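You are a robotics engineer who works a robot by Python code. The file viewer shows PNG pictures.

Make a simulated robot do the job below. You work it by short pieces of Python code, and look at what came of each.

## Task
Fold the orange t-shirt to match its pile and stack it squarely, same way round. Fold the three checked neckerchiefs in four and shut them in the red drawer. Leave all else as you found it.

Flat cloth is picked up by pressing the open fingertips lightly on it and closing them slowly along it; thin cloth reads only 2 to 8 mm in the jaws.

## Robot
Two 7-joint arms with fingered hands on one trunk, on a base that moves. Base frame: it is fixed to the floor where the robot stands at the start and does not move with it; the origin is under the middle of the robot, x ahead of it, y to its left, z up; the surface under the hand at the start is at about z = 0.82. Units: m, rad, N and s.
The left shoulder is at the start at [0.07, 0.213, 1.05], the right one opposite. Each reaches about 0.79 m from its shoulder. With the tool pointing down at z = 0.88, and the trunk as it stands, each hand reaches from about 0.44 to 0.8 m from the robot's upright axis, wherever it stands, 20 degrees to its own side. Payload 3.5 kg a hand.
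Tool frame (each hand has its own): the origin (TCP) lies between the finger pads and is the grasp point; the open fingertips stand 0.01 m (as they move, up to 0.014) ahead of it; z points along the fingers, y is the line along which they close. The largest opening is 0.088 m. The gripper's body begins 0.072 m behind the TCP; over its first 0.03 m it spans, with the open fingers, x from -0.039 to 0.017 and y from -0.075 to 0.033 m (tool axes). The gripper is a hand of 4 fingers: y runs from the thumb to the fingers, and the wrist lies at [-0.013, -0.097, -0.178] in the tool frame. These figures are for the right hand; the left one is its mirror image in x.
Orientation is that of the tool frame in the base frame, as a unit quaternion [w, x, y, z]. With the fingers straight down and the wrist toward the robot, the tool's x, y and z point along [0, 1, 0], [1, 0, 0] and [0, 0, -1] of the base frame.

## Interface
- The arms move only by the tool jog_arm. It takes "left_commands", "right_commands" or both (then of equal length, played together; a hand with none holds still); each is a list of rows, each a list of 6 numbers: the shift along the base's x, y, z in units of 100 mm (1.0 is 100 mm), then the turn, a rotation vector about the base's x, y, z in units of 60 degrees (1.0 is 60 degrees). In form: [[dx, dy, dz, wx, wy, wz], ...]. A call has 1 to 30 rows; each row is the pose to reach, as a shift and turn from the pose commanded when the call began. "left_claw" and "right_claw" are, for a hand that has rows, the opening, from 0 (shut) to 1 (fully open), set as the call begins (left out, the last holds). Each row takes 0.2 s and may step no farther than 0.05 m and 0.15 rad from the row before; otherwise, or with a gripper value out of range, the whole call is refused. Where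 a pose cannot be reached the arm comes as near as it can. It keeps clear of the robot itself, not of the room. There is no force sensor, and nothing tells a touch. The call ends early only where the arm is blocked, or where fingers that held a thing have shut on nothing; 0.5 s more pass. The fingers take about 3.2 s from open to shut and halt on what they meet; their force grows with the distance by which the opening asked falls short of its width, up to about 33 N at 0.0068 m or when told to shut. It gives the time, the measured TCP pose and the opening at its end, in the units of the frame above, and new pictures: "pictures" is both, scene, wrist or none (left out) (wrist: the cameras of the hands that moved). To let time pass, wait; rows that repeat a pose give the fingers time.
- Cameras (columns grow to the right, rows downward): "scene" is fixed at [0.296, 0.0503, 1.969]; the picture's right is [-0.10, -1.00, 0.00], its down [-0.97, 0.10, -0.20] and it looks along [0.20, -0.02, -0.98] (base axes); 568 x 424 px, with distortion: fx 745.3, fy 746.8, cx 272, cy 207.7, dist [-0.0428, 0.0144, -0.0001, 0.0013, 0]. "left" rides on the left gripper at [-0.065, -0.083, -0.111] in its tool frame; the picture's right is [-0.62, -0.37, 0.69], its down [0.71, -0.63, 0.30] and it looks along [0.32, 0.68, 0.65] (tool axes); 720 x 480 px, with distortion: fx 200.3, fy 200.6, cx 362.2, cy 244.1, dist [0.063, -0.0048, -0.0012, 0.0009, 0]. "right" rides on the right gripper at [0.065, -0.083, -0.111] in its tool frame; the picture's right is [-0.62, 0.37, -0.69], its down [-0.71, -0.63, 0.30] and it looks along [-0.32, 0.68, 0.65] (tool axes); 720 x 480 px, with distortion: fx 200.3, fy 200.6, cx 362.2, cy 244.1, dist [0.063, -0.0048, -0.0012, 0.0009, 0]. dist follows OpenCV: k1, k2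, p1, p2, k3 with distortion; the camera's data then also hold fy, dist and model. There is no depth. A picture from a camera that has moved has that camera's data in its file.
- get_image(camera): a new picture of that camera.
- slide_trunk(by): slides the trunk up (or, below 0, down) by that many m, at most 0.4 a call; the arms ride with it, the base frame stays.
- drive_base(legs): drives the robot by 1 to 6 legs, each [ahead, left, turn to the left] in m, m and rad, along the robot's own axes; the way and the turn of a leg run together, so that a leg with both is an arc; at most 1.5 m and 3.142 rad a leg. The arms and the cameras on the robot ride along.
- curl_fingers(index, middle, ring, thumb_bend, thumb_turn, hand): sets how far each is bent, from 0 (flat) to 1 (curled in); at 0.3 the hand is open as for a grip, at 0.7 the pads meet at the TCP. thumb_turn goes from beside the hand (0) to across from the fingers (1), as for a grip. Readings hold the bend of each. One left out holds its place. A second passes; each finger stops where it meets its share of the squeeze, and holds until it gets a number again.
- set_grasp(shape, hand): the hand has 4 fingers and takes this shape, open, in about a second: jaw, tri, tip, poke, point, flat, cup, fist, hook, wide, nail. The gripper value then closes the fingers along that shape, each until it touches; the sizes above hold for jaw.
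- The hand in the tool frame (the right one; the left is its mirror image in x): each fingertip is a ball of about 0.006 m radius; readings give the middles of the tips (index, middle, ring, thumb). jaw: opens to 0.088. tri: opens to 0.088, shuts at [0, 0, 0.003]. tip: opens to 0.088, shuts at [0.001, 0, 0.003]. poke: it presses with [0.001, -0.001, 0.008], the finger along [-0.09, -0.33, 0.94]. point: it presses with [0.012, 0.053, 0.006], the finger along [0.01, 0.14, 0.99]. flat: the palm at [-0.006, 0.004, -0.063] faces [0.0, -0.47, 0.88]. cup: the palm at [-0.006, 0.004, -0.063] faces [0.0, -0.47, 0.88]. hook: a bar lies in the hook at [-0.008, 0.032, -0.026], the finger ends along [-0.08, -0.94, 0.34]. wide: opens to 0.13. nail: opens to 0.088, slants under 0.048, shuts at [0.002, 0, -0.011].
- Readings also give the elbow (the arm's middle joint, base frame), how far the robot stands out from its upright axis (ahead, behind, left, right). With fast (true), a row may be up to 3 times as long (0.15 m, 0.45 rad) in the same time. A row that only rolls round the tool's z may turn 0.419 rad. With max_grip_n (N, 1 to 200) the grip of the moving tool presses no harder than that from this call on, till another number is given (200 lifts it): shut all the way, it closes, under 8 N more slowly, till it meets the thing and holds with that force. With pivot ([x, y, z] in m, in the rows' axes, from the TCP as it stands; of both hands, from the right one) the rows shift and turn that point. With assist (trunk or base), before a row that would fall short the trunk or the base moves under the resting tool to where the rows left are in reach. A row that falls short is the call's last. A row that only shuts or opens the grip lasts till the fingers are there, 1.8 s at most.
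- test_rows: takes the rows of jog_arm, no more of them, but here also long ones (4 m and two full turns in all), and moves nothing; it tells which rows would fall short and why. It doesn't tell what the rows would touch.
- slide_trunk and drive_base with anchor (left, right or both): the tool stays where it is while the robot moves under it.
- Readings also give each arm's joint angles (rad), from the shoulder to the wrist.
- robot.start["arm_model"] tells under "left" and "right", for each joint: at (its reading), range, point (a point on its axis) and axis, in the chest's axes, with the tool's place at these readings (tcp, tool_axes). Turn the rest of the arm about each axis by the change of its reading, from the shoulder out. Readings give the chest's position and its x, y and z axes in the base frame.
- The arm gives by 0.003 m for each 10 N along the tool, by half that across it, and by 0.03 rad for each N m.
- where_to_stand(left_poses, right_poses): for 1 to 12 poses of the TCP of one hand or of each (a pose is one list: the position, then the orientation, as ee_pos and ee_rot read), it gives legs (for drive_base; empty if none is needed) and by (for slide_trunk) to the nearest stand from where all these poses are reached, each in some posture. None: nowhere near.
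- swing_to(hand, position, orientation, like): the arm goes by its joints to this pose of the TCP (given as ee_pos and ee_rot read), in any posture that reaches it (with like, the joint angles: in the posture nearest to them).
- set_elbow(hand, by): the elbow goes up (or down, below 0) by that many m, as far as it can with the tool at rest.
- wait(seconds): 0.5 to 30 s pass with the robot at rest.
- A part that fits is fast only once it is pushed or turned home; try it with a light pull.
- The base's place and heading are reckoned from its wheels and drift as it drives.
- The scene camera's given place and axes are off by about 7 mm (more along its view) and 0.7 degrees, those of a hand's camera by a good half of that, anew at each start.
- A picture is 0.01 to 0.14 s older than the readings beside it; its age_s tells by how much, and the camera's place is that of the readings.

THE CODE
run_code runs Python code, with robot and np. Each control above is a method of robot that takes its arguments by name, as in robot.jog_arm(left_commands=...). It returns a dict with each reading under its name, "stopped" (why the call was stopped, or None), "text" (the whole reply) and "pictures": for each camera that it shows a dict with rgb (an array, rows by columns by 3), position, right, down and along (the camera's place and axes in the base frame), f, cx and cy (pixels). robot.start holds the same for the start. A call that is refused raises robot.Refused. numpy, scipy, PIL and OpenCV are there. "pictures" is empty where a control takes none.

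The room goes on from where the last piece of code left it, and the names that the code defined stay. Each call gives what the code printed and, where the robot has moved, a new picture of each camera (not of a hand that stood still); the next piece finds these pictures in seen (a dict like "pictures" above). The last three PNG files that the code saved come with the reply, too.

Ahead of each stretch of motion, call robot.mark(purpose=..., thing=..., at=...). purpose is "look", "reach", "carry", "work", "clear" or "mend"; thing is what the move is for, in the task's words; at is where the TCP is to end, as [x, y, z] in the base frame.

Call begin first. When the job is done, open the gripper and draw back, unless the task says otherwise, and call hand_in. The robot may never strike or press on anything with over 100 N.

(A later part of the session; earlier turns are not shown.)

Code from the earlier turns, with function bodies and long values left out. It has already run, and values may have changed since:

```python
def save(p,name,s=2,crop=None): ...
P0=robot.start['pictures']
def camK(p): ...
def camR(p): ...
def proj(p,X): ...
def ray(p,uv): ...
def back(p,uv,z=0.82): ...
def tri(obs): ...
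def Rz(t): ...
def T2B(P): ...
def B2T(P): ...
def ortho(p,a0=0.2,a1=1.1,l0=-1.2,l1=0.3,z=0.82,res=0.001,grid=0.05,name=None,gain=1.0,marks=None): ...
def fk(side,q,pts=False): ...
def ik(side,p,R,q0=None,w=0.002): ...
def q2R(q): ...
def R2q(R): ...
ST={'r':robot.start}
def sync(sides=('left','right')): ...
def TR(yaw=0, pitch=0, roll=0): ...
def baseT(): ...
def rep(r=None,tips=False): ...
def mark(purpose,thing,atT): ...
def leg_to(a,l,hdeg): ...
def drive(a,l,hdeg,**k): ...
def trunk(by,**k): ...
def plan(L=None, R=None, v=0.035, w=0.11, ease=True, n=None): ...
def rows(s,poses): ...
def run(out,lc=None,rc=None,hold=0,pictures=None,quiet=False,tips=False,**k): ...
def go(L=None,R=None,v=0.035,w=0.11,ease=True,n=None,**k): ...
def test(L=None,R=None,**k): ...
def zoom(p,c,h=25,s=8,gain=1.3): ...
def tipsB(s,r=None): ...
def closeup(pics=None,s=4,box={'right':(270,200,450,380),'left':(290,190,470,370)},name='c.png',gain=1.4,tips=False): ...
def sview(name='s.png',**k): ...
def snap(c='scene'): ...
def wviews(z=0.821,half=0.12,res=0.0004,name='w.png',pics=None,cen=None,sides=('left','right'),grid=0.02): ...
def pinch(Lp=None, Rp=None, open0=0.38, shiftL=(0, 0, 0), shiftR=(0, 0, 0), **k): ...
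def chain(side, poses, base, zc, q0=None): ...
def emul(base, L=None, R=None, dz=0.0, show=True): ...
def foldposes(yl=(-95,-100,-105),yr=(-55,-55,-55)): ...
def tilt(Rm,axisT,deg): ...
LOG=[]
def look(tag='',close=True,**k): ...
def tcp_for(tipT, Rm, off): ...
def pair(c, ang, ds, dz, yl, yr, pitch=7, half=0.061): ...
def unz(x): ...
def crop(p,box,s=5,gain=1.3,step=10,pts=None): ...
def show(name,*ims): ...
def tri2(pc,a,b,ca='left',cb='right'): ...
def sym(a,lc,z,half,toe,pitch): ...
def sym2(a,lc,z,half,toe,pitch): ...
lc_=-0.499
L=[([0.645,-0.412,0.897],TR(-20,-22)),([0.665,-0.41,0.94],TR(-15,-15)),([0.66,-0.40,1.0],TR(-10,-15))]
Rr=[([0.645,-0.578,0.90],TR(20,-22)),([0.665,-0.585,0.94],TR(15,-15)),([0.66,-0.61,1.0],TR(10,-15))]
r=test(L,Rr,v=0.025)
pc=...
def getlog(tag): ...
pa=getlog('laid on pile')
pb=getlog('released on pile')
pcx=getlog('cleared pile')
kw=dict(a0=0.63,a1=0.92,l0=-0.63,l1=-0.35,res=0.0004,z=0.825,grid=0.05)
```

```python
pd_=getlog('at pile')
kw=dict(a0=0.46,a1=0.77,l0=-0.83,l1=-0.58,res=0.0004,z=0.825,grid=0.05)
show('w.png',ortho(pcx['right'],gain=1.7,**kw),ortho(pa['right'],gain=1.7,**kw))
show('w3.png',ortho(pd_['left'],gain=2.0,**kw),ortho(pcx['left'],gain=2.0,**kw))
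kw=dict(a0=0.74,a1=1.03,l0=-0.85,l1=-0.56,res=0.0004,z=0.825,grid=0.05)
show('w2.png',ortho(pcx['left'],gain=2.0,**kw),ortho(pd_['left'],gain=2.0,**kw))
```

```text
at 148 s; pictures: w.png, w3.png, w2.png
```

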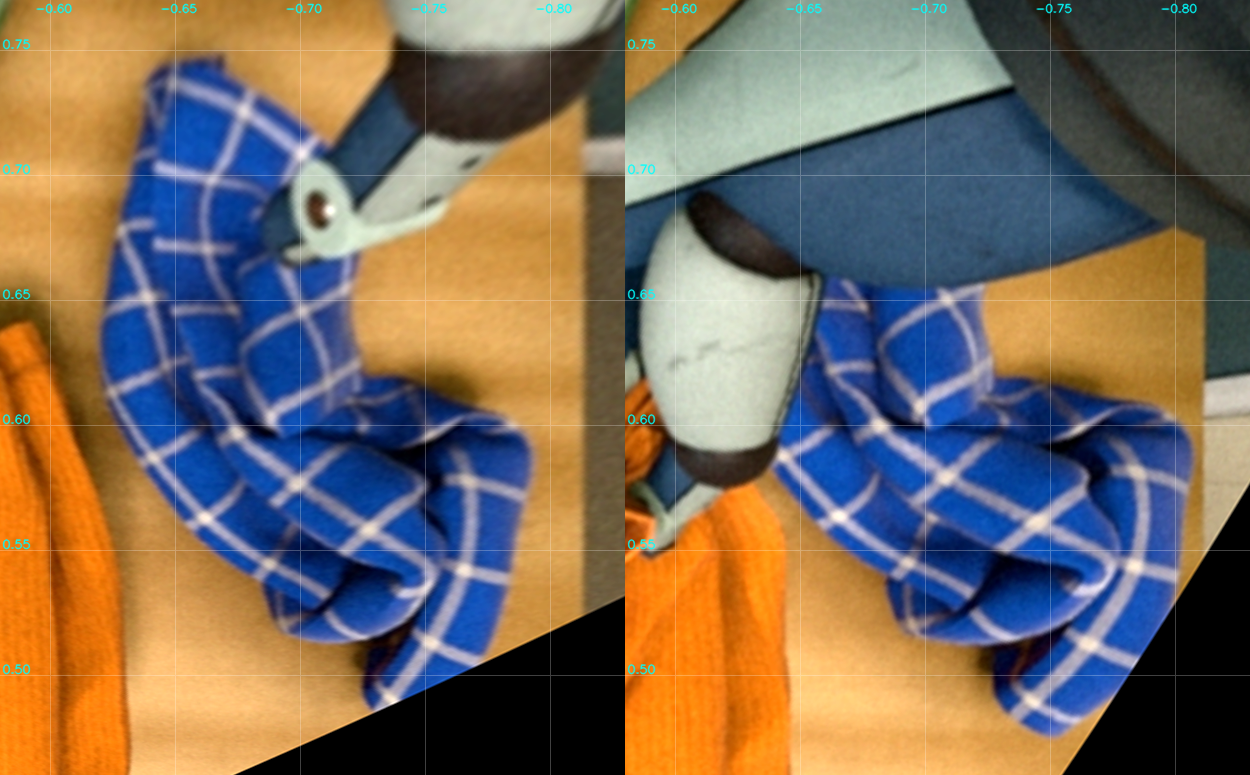

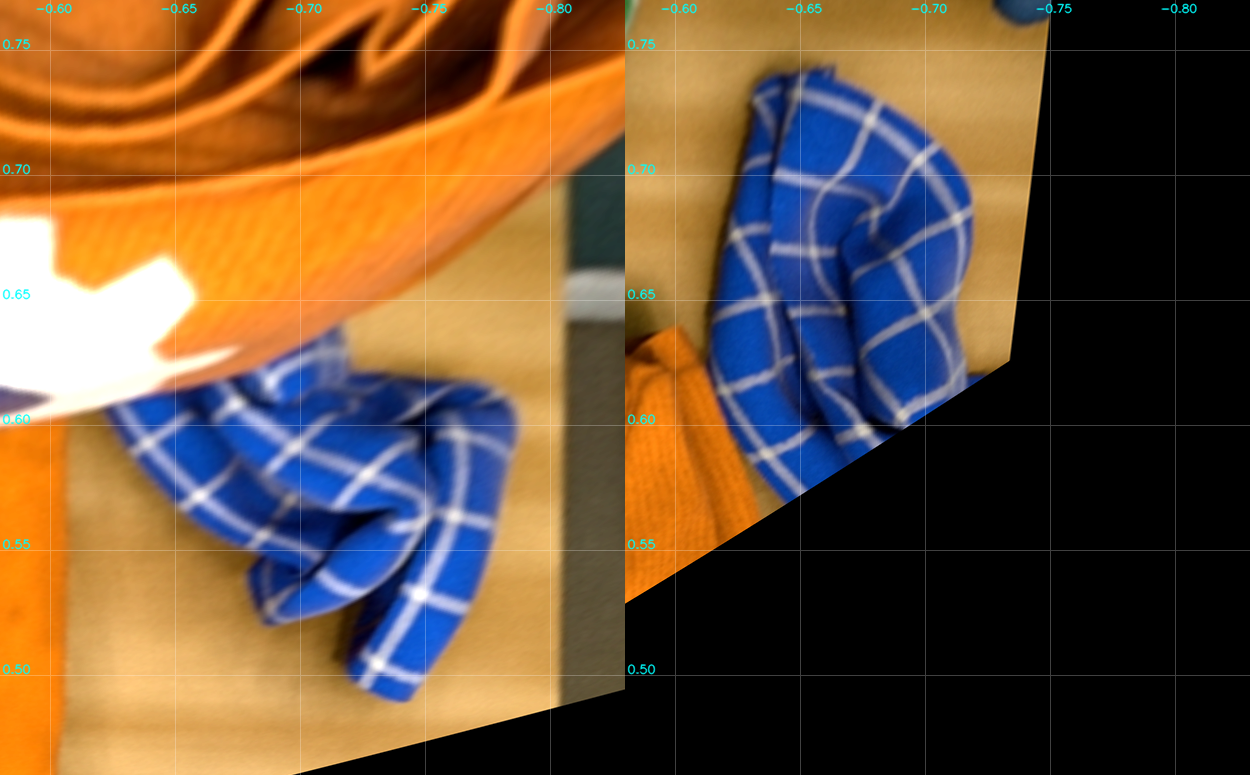

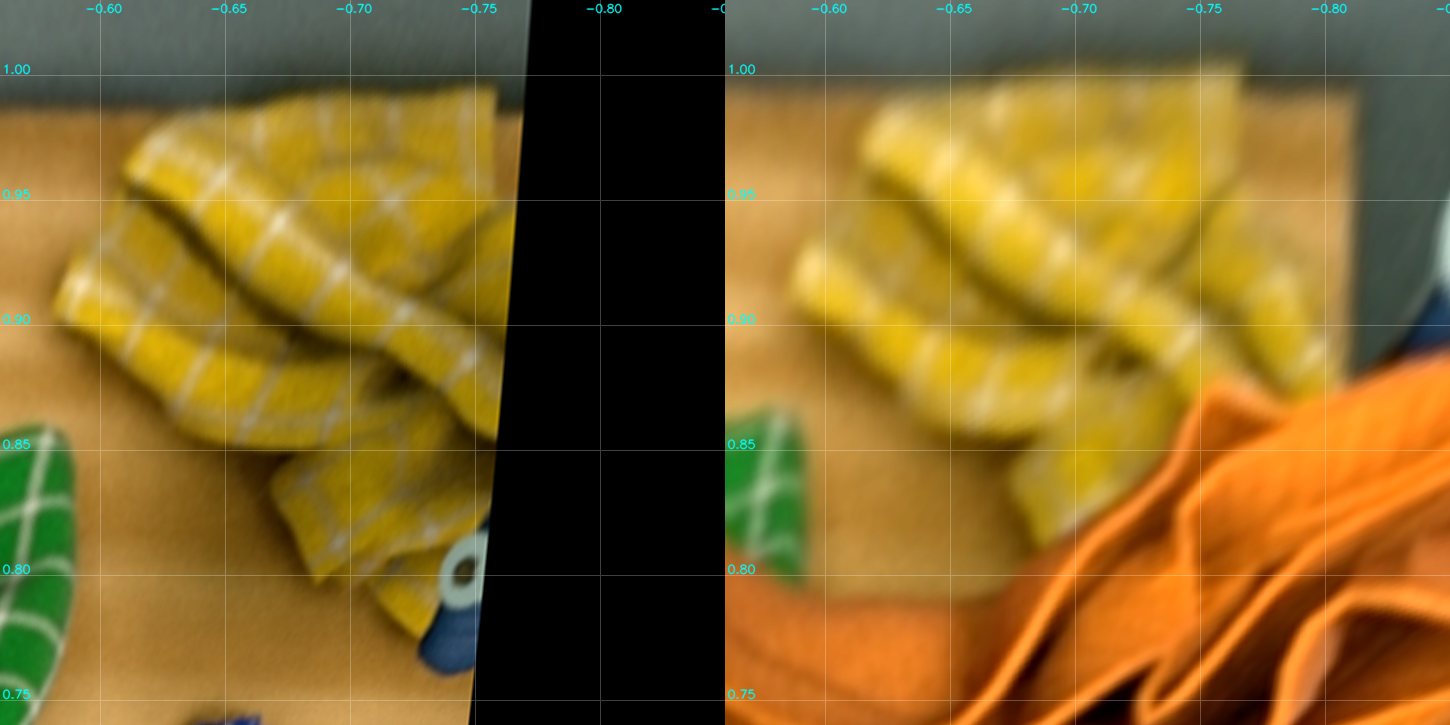

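```python
def blob(p,c,r=14,col=(45,30,95)):
    x,y=int(c[0]),int(c[1]); im=p['rgb'][y-r:y+r+1,x-r:x+r+1].astype(float)
    m=(im[...,2]>im[...,0]*1.15)&(im.sum(2)<260); ys,xs=np.nonzero(m); return (x-r+xs.mean(),y-r+ys.mean())
o=[(P0['scene'],blob(P0['scene'],(435,118))),(P0['right'],blob(P0['right'],(363,251),10))]
X,e=tri(o);print('old top',B2T(X),e)
o=[(pd_['left'],blob(pd_['left'],(597,314),35)),(pd_['right'],blob(pd_['right'],(111,291),35)),(pd_['scene'],blob(pd_['scene'],(442,115)))]
X,e=tri(o);print('old top',B2T(X),e)
o=[(pb['left'],blob(pb['left'],(608,248),45)),(pb['right'],blob(pb['right'],(125,280),45)),(pb['scene'],blob(pb['scene'],(452,105)))]
X,e=tri(o);print('new top',B2T(X),e)
save(pcx['scene'],'s.png',6,(370,0,560,200))
```

```text
old top [ 0.4904 -0.4827  0.853 ] [0.0021 0.0021]
old top [ 0.4848 -0.4966  0.8525] [0.0006 0.0042 0.0046]
new top [ 0.4899 -0.5053  0.885 ] [0.0026 0.0054 0.0032]
at 148 s; pictures: s.png
```

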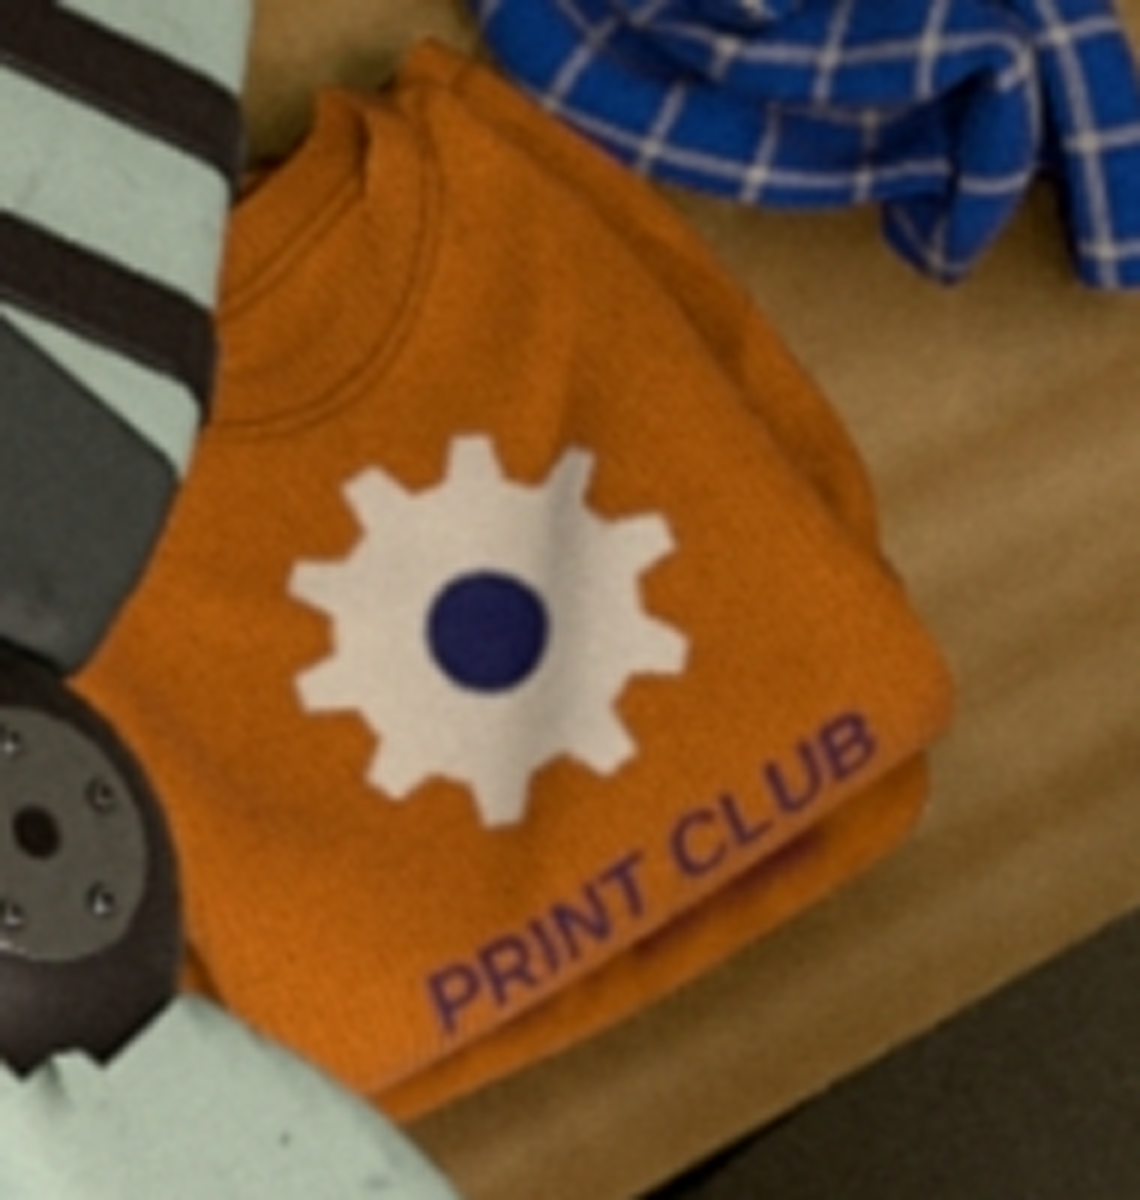

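```python
fo=[0,0.019,0.003]
RL=TR(-85,22);RR=TR(85,22)
def LL(l,z,a=0.505): return (tcp_for([a,l,z],RL,fo),RL)
def RRp(l,z,a=0.505): return (tcp_for([a,l,z],RR,fo),RR)
L=[([0.57,-0.35,0.95],TR(-50,5)),LL(-0.362,0.89),LL(-0.364,0.864),LL(-0.378,0.863),LL(-0.391,0.863)]
Rr=[([0.57,-0.66,0.95],TR(50,5)),RRp(-0.648,0.89),RRp(-0.645,0.865),RRp(-0.628,0.864),RRp(-0.607,0.864)]
r=test(L,Rr,v=0.025,w=0.14)
if 'every row' in r['text']:
    mark('work','orange t-shirt',L[-1][0])
    go(L[:3],Rr[:3],v=0.03,w=0.14,lc=0.3,rc=0.3,pictures='both',tips=True)
    look('squaring',a0=0.3,a1=0.75,l0=-0.75,l1=-0.25,res=0.0005,z=0.87);
```

```text
16 rows: every row is in reach
left fingertips at the last pose, as now bent (base frame): [[0.622, -0.165, 0.865], [0.634, -0.158, 0.866], [0.646, -0.151, 0.869], [0.6, -0.116, 0.845]]
right fingertips at the last pose, as now bent (base frame): [[0.701, -0.347, 0.867], [0.714, -0.342, 0.867], [0.727, -0.338, 0.87], [0.723, -0.395, 0.846]]
t=151.8 stopped=None base [ 0.0596 -0.502  -0.3261] chest z 1.222
  left [ 0.5029 -0.347   0.859 ] err [-0.0005 -0.0017 -0.0007] rerr [-0.     0.002  0.003] w 0.0239 q [1.484, 0.944, 0.915, 1.62, 0.042, -0.618, -2.152]
     bend [0.58, 0.57, 0.58, 0.6, 1.0] tipsT [[0.4997, -0.366, 0.8631], [0.513, -0.3654, 0.8619], [0.527, -0.3632, 0.8665], [0.5013, -0.3305, 0.8495]]
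  right [ 0.5045 -0.6654  0.8606] err [ 0.0011 -0.0017 -0.0001] rerr [-0.003 -0.002  0.   ] w 0.0246 q [1.487, 0.948, 0.92, 1.609, 0.054, -0.634, -2.161]
     bend [0.58, 0.58, 0.58, 0.59, 1.0] tipsT [[0.5008, -0.6461, 0.8636], [0.5156, -0.6482, 0.8646], [0.529, -0.6484, 0.8673], [0.5031, -0.6836, 0.8503]]
at 152 s; pictures: scene, right, left, s.png, c.png
```

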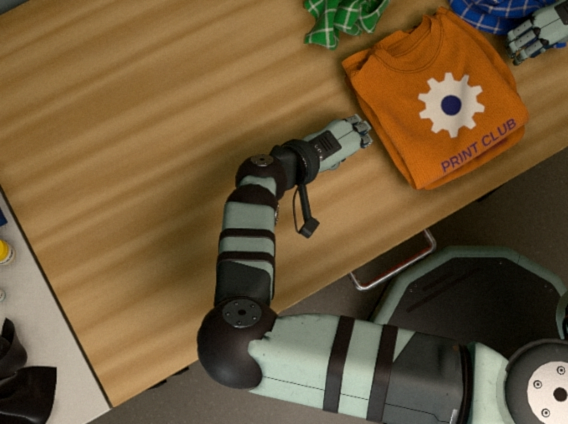

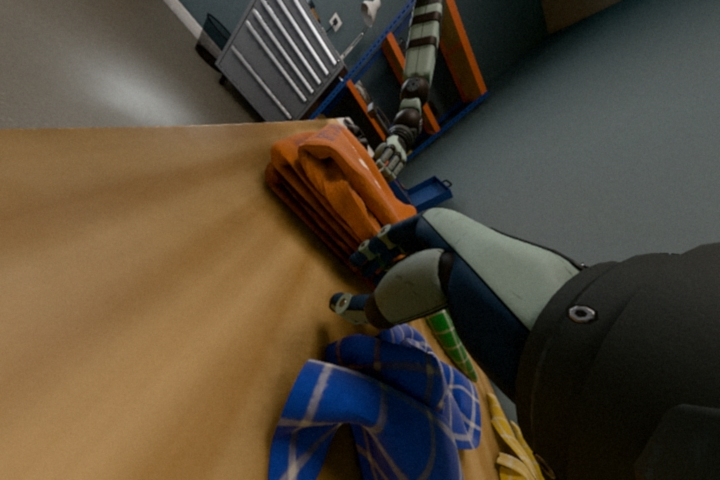

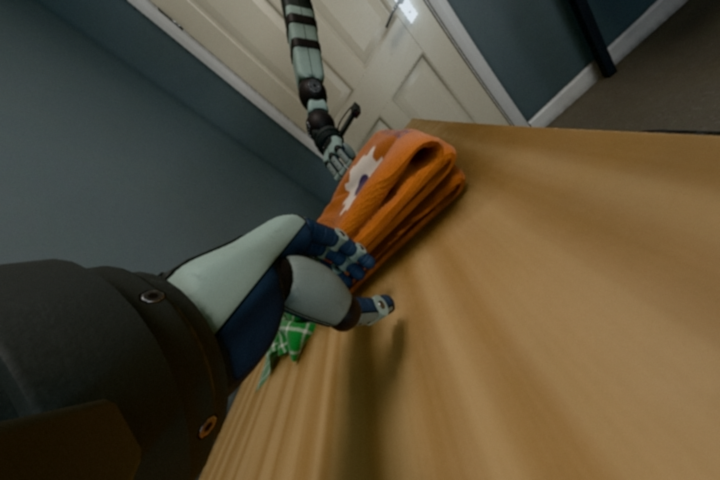

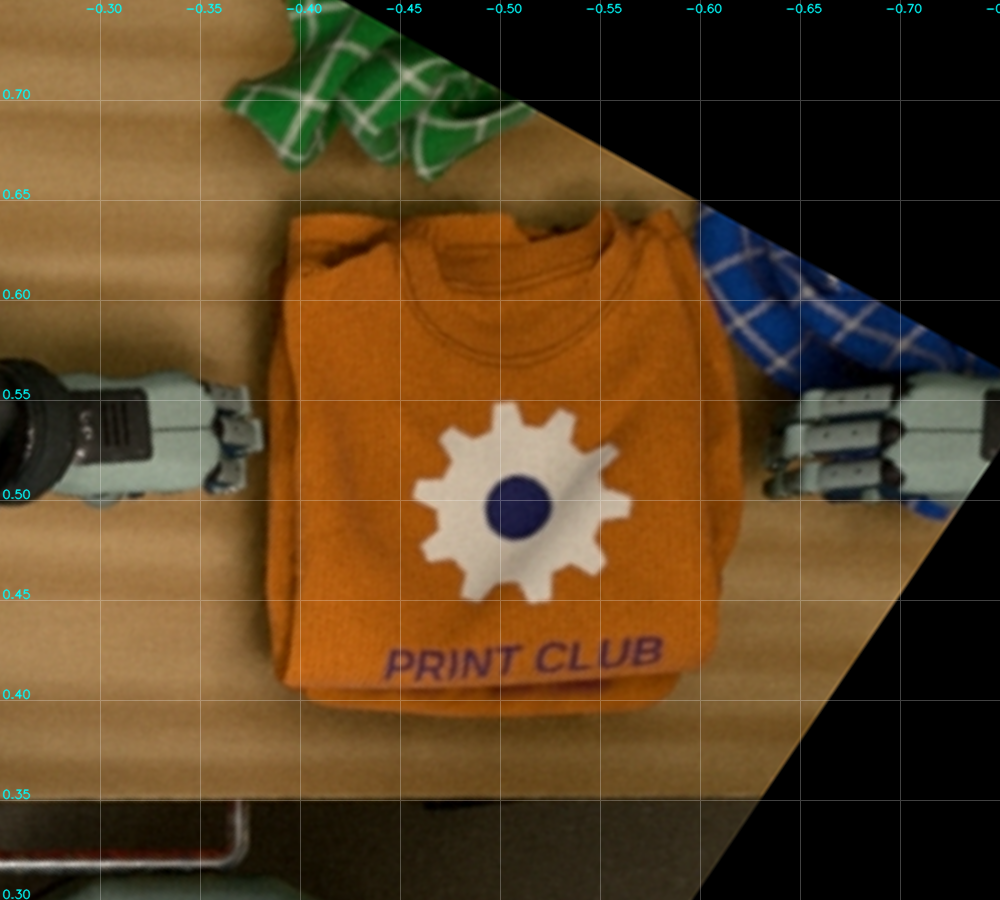

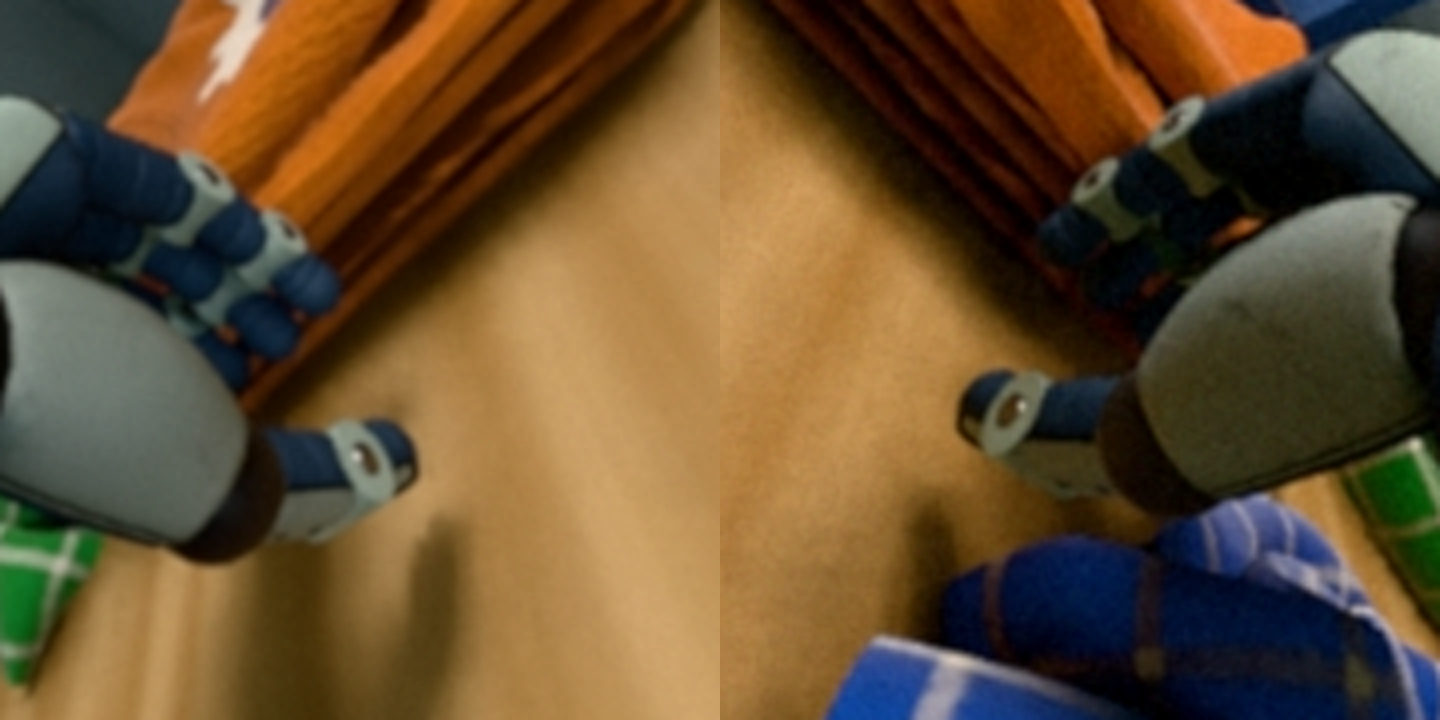

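```python
go([LL(-0.378,0.863),LL(-0.388,0.863)],[RRp(-0.628,0.863),RRp(-0.604,0.863)],v=0.012,pictures='scene',tips=True)
sview(p=ST['r']['pictures']['scene'],name='s0.png',a0=0.3,a1=0.75,l0=-0.75,l1=-0.25,res=0.0005,z=0.87)
mark('clear','orange t-shirt',[0.52,-0.33,0.95])
go([LL(-0.368,0.868),([0.53,-0.32,0.94],TR(-70,12))],[RRp(-0.632,0.872),([0.53,-0.675,0.94],TR(70,12))],v=0.025,pictures='both')
look('squared',a0=0.3,a1=0.75,l0=-0.75,l1=-0.25,res=0.0005,z=0.87,close=False);
```

```text
t=153.4 stopped=None base [ 0.0595 -0.5021 -0.3261] chest z 1.2234
  left [ 0.5035 -0.3709  0.8589] err [ 0.0001 -0.0016  0.0002] rerr [-0.     0.002  0.003] w 0.0237 q [1.47, 0.899, 0.927, 1.637, 0.026, -0.56, -2.124]
     bend [0.58, 0.58, 0.58, 0.6, 1.0] tipsT [[0.5003, -0.3899, 0.863], [0.5136, -0.3893, 0.8618], [0.5276, -0.3871, 0.8664], [0.5019, -0.3544, 0.8494]]
  right [ 0.5039 -0.6249  0.8588] err [ 0.0005 -0.0022  0.0001] rerr [-0.001 -0.002 -0.002] w 0.025 q [1.436, 0.885, 0.988, 1.644, 0.068, -0.531, -2.136]
     bend [0.58, 0.59, 0.58, 0.59, 1.0] tipsT [[0.5003, -0.6054, 0.8633], [0.5138, -0.6076, 0.8626], [0.5285, -0.6079, 0.8656], [0.5025, -0.6431, 0.8484]]
t=155.9 stopped=None base [ 0.0596 -0.502  -0.3261] chest z 1.2226
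  left [ 0.5297 -0.3218  0.9397] err [-0.0003 -0.0018 -0.0003] rerr [ 0.002 -0.004  0.003] w 0.0239 q [1.791, 1.079, 0.944, 1.861, 0.335, -0.335, -1.915]
  right [ 0.5302 -0.6772  0.9398] err [ 0.0002 -0.0022 -0.0002] rerr [0.004 0.001 0.006] w 0.0244 q [1.768, 1.056, 0.974, 1.855, 0.337, -0.328, -1.906]
at 156 s; pictures: scene, right, left, s0.png, s.png
```

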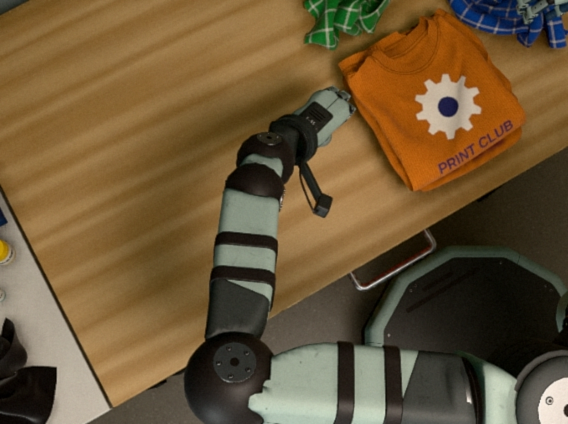

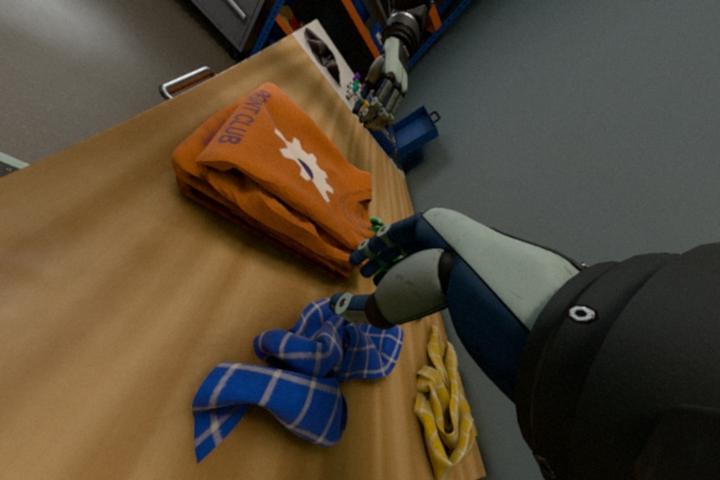

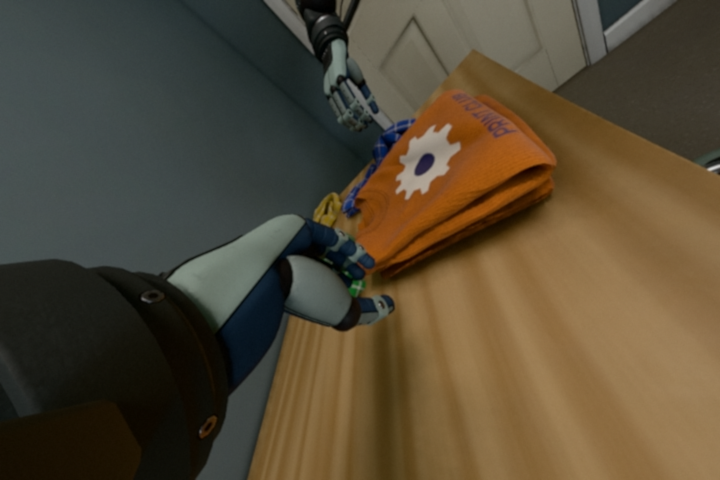

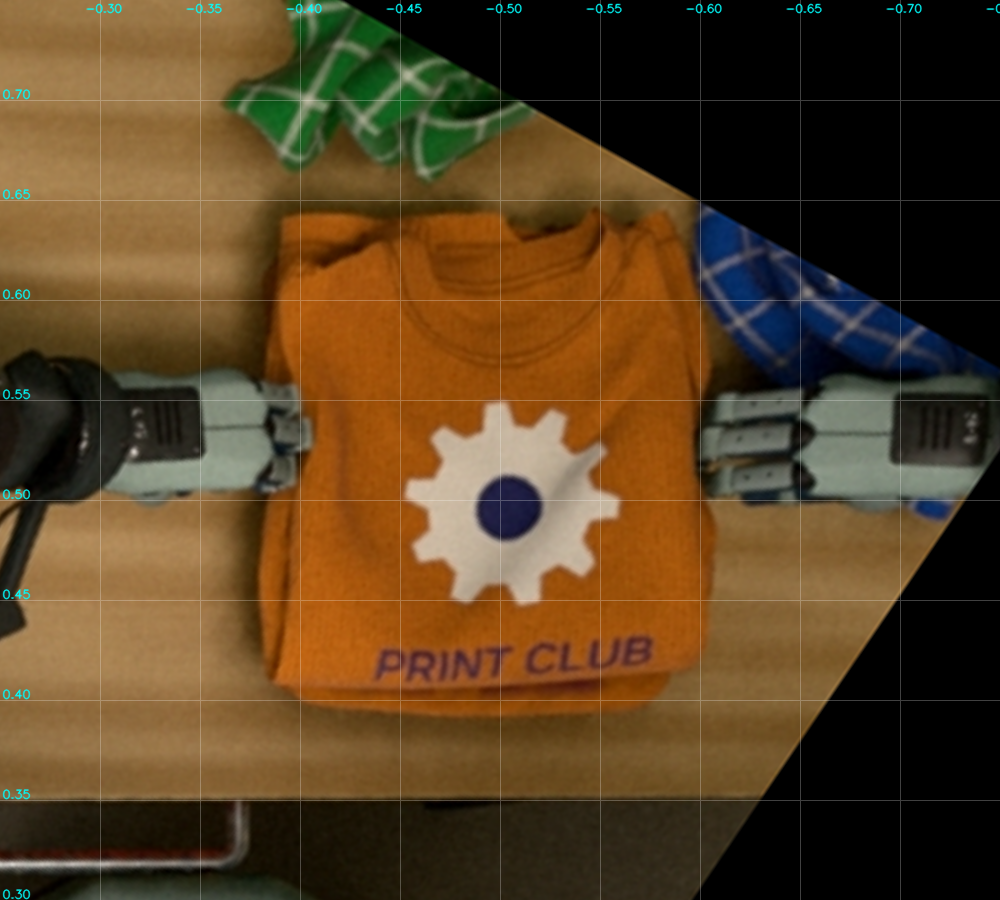

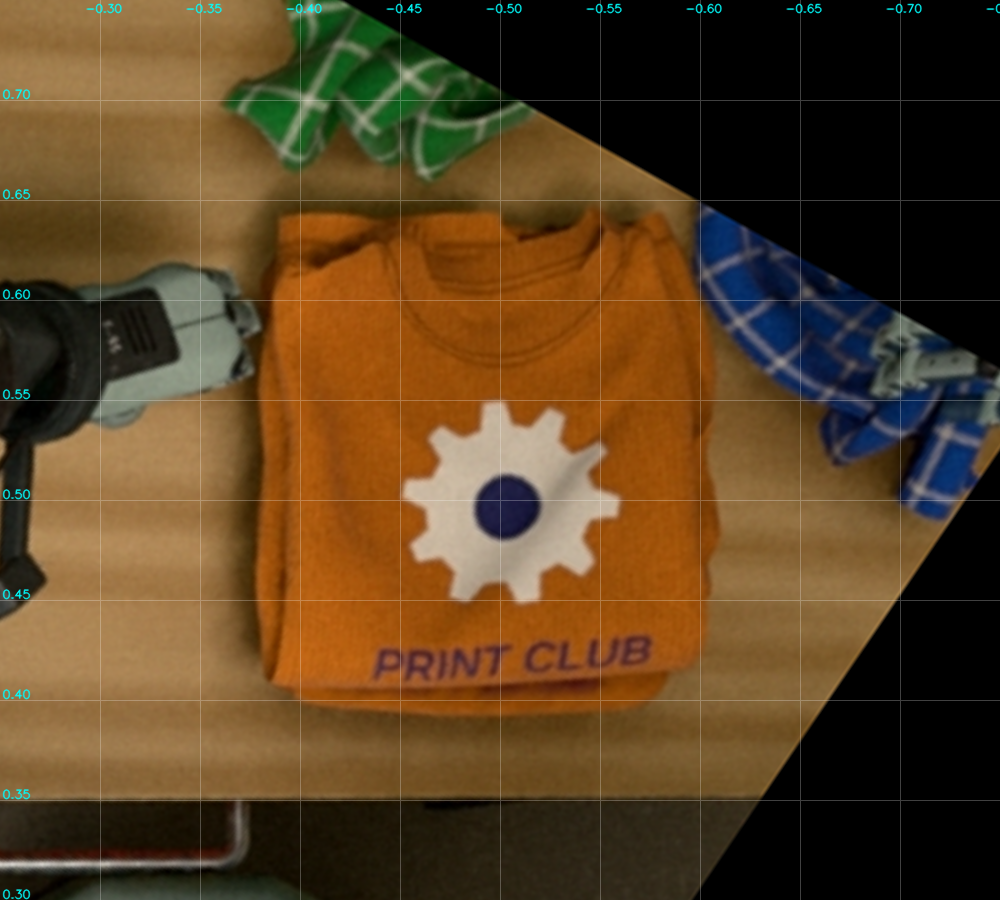

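```python
pe=LOG[-1][1]
show('w.png',crop(pe['right'],(180,285,500,480),s=4,gain=1.9))
print(B2T(back(pe['right'],[(198,462),(195,408),(218,364)],0.82)),B2T(pe['right']['position']))
show('w2.png',crop(pa['right'],(325,295,480,480),s=5,gain=1.9),crop(pb['right'],(300,300,480,480),s=5,gain=1.9))
```

```text
[[ 0.5133 -0.7695  0.82  ]
 [ 0.4981 -0.7435  0.82  ]
 [ 0.5006 -0.7173  0.82  ]] [ 0.433  -0.7545  1.0322]
at 156 s; pictures: w.png, w2.png
```

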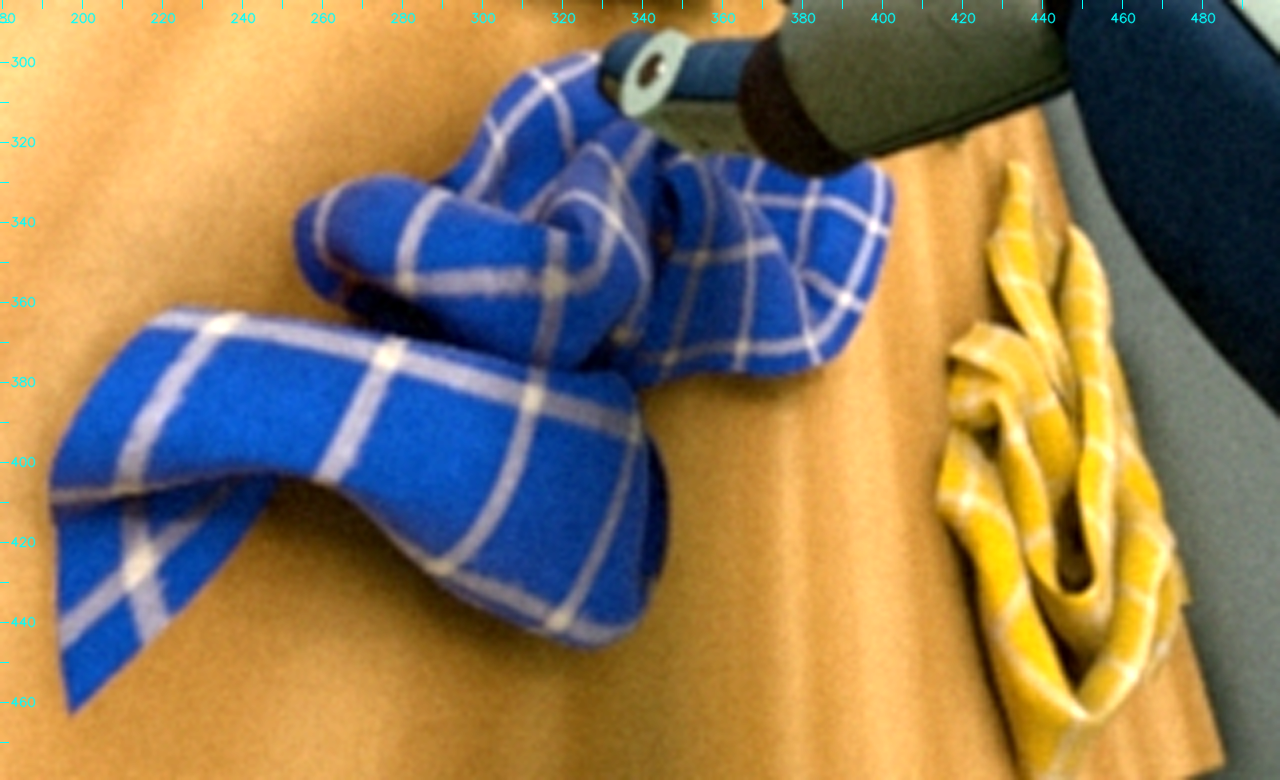

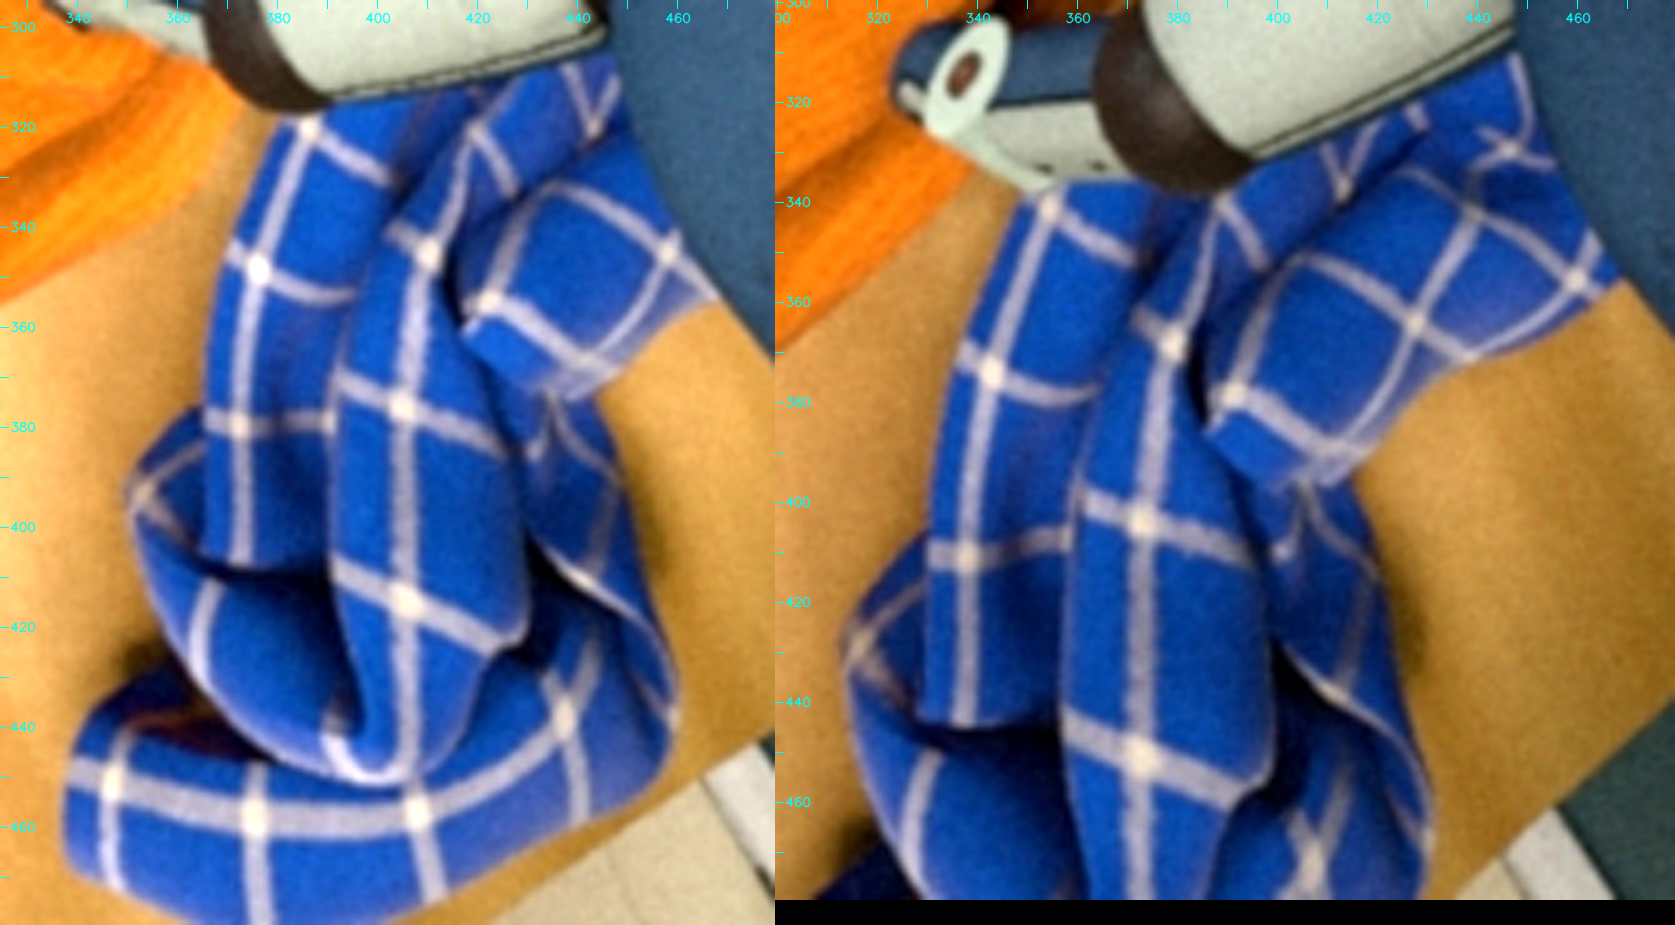

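```python
for a,b in (((235,365),(347,452)),((277,372),(376,458)),((312,384),(408,457))):
    X,e=tri([(pe['right'],a),(pa['right'],b)]);print(B2T(X),e)
print(B2T(back(pe['right'],[(197,462),(213,426),(194,413),(248,405)],0.822)))
print('low ridge side',B2T(back(pe['right'],[(212,406),(261,402),(290,427)],0.83)))
show('w.png',ortho(pe['right'],0.46,0.60,-0.82,-0.68,z=0.822,res=0.0002,grid=0.01,gain=1.7),ortho(pe['scene'],0.46,0.60,-0.82,-0.68,z=0.835,res=0.0002,grid=0.01,gain=1.7))
```

```text
[ 0.5003 -0.7215  0.8512] [0.0015 0.0015]
[ 0.5254 -0.7256  0.8668] [0.0011 0.0011]
[ 0.5517 -0.7316  0.8756] [0.0015 0.0015]
[[ 0.512  -0.7693  0.822 ]
 [ 0.5134 -0.7531  0.822 ]
 [ 0.4982 -0.7461  0.822 ]
 [ 0.5336 -0.742   0.822 ]]
low ridge side [[ 0.5048 -0.7431  0.83  ]
 [ 0.5397 -0.7406  0.83  ]
 [ 0.5714 -0.7558  0.83  ]]
at 156 s; pictures: w.png
```

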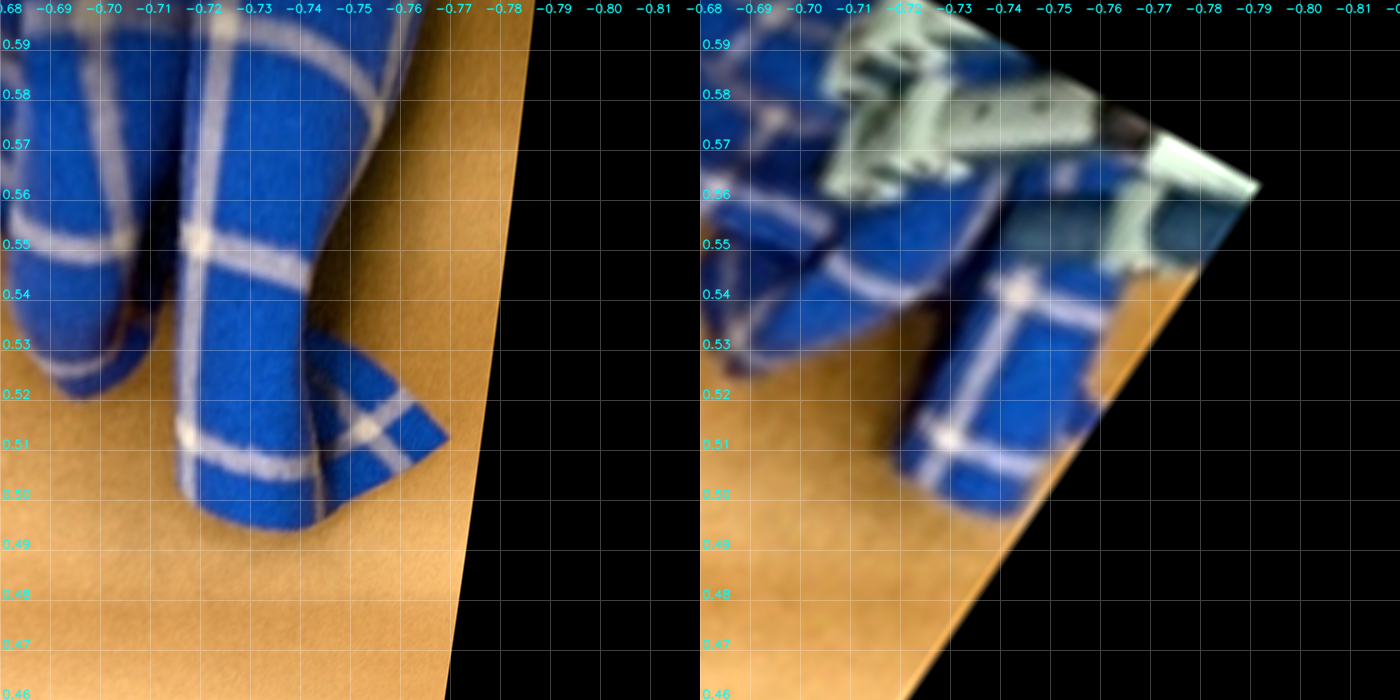

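```python
RR=TR(85,0)
mark('reach','blue neckerchief',[0.511,-0.755,0.831])
go(None,[([0.515,-0.755,0.91],TR(82,3)),([0.511,-0.760,0.862],RR)],v=0.025,rc=0.27,pictures='wrist',tips=True)
pc=look('blue hover',close=False)
wviews(z=0.822,half=0.06,res=0.0002,pics=pc,sides=('right',),grid=0.01)
```

```text
t=158.3 stopped=None base [ 0.0596 -0.502  -0.3261] chest z 1.2225
  left [ 0.53   -0.3214  0.9395] err [ 0.     -0.0014 -0.0005] rerr [ 0.002 -0.004  0.   ] w 0.0239 q [1.791, 1.079, 0.944, 1.859, 0.335, -0.337, -1.915]
     bend [0.58, 0.58, 0.58, 0.6, 1.0] tipsT [[0.532, -0.341, 0.9402], [0.5446, -0.3368, 0.9391], [0.5578, -0.3319, 0.9438], [0.5238, -0.3045, 0.933]]
  right [ 0.5114 -0.7622  0.8616] err [ 0.0004 -0.0022 -0.0004] rerr [ 0.002  0.001 -0.001] w 0.0231 q [1.731, 0.969, 0.813, 1.599, 0.466, -0.543, -2.283]
     bend [0.58, 0.59, 0.59, 0.6, 1.0] tipsT [[0.5075, -0.7438, 0.858], [0.5232, -0.7448, 0.8585], [0.5355, -0.7452, 0.8616], [0.5089, -0.7813, 0.8589]]
at 158 s; pictures: scene, right, w.png
```

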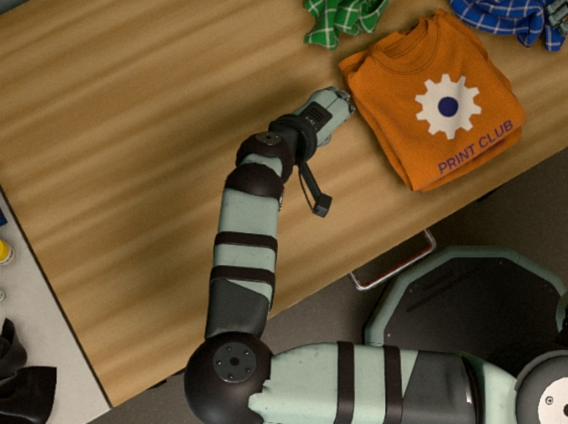

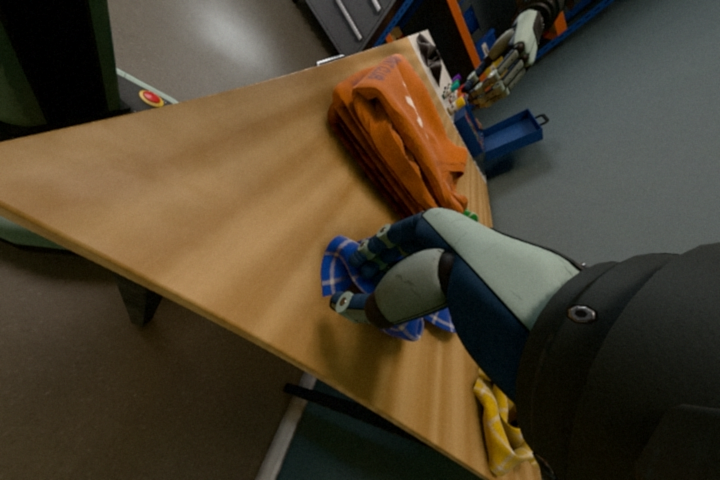

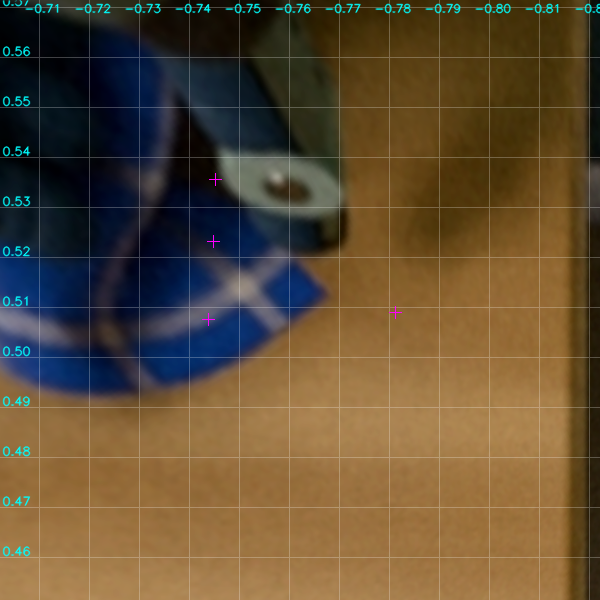

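```python
go(None,[([0.512,-0.753,0.842],None),([0.512,-0.748,0.830],None)],v=0.012,tips=True)
pinch(None,True,open0=0.27,shiftR=(0,0.003,0),tips=True,hold=1)
mark('carry','blue neckerchief',[0.52,-0.73,0.9])
go(None,[([0.518,-0.735,0.90],TR(80,0))],v=0.025,pictures='wrist',tips=True)
pc=look('blue pinched')
```

```text
t=159.4 stopped=None base [ 0.0595 -0.5021 -0.3261] chest z 1.2227
  left [ 0.5285 -0.321   0.9403] err [-0.0015 -0.001   0.0003] rerr [ 0.002 -0.006  0.   ] w 0.0239 q [1.791, 1.077, 0.944, 1.857, 0.333, -0.337, -1.916]
     bend [0.58, 0.58, 0.58, 0.6, 1.0] tipsT [[0.5304, -0.3406, 0.9411], [0.543, -0.3364, 0.9399], [0.5562, -0.3315, 0.9447], [0.5222, -0.3041, 0.9338]]
  right [ 0.5135 -0.7495  0.8349] err [ 0.0015 -0.0015  0.0049] rerr [ 0.009 -0.006 -0.003] w 0.0229 q [1.639, 0.913, 0.82, 1.548, 0.386, -0.518, -2.271]
     bend [0.61, 0.61, 0.59, 0.6, 1.0] tipsT [[0.5107, -0.7333, 0.8318], [0.5244, -0.7342, 0.8327], [0.538, -0.7342, 0.8357], [0.511, -0.7685, 0.832]]
t=162.1 stopped=None base [ 0.0595 -0.5021 -0.3261] chest z 1.2225
  left [ 0.5295 -0.3213  0.94  ] err [-0.0005 -0.0013 -0.    ] rerr [ 0.002 -0.004  0.   ] w 0.0239 q [1.791, 1.077, 0.944, 1.855, 0.335, -0.339, -1.915]
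     bend [0.58, 0.58, 0.58, 0.6, 1.0] tipsT [[0.5314, -0.3408, 0.9407], [0.544, -0.3366, 0.9396], [0.5572, -0.3318, 0.9443], [0.5232, -0.3043, 0.9335]]
  right [ 0.514  -0.7465  0.8338] err [ 0.002  -0.0015  0.0038] rerr [ 0.005 -0.003 -0.003] w 0.0 q [1.637, 0.906, 0.822, 1.55, 0.384, -0.51, -2.262]
     bend [0.72, 0.72, 0.72, 0.7, 1.0] tipsT [[0.5098, -0.7482, 0.8319], [0.5246, -0.7475, 0.8324], [0.5364, -0.7503, 0.8342], [0.5171, -0.7421, 0.8327]]
t=163.4 stopped=None base [ 0.0596 -0.502  -0.3261] chest z 1.2254
  left [ 0.53   -0.3214  0.9395] err [-0.     -0.0014 -0.0005] rerr [ 0.002 -0.004  0.   ] w 0.0239 q [1.784, 1.075, 0.942, 1.854, 0.328, -0.335, -1.918]
     bend [0.58, 0.58, 0.58, 0.6, 1.0] tipsT [[0.5319, -0.341, 0.9402], [0.5445, -0.3368, 0.9391], [0.5577, -0.3319, 0.9438], [0.5237, -0.3044, 0.933]]
  right [ 0.5187 -0.7368  0.8995] err [ 0.0007 -0.0018 -0.0005] rerr [0.001 0.002 0.006] w 0.0 q [1.791, 0.988, 0.888, 1.703, 0.532, -0.452, -2.145]
     bend [0.71, 0.72, 0.71, 0.7, 1.0] tipsT [[0.5153, -0.7342, 0.896], [0.5277, -0.7373, 0.8973], [0.5429, -0.7388, 0.8999], [0.5218, -0.7323, 0.8998]]
at 164 s; pictures: scene, right, c.png
```

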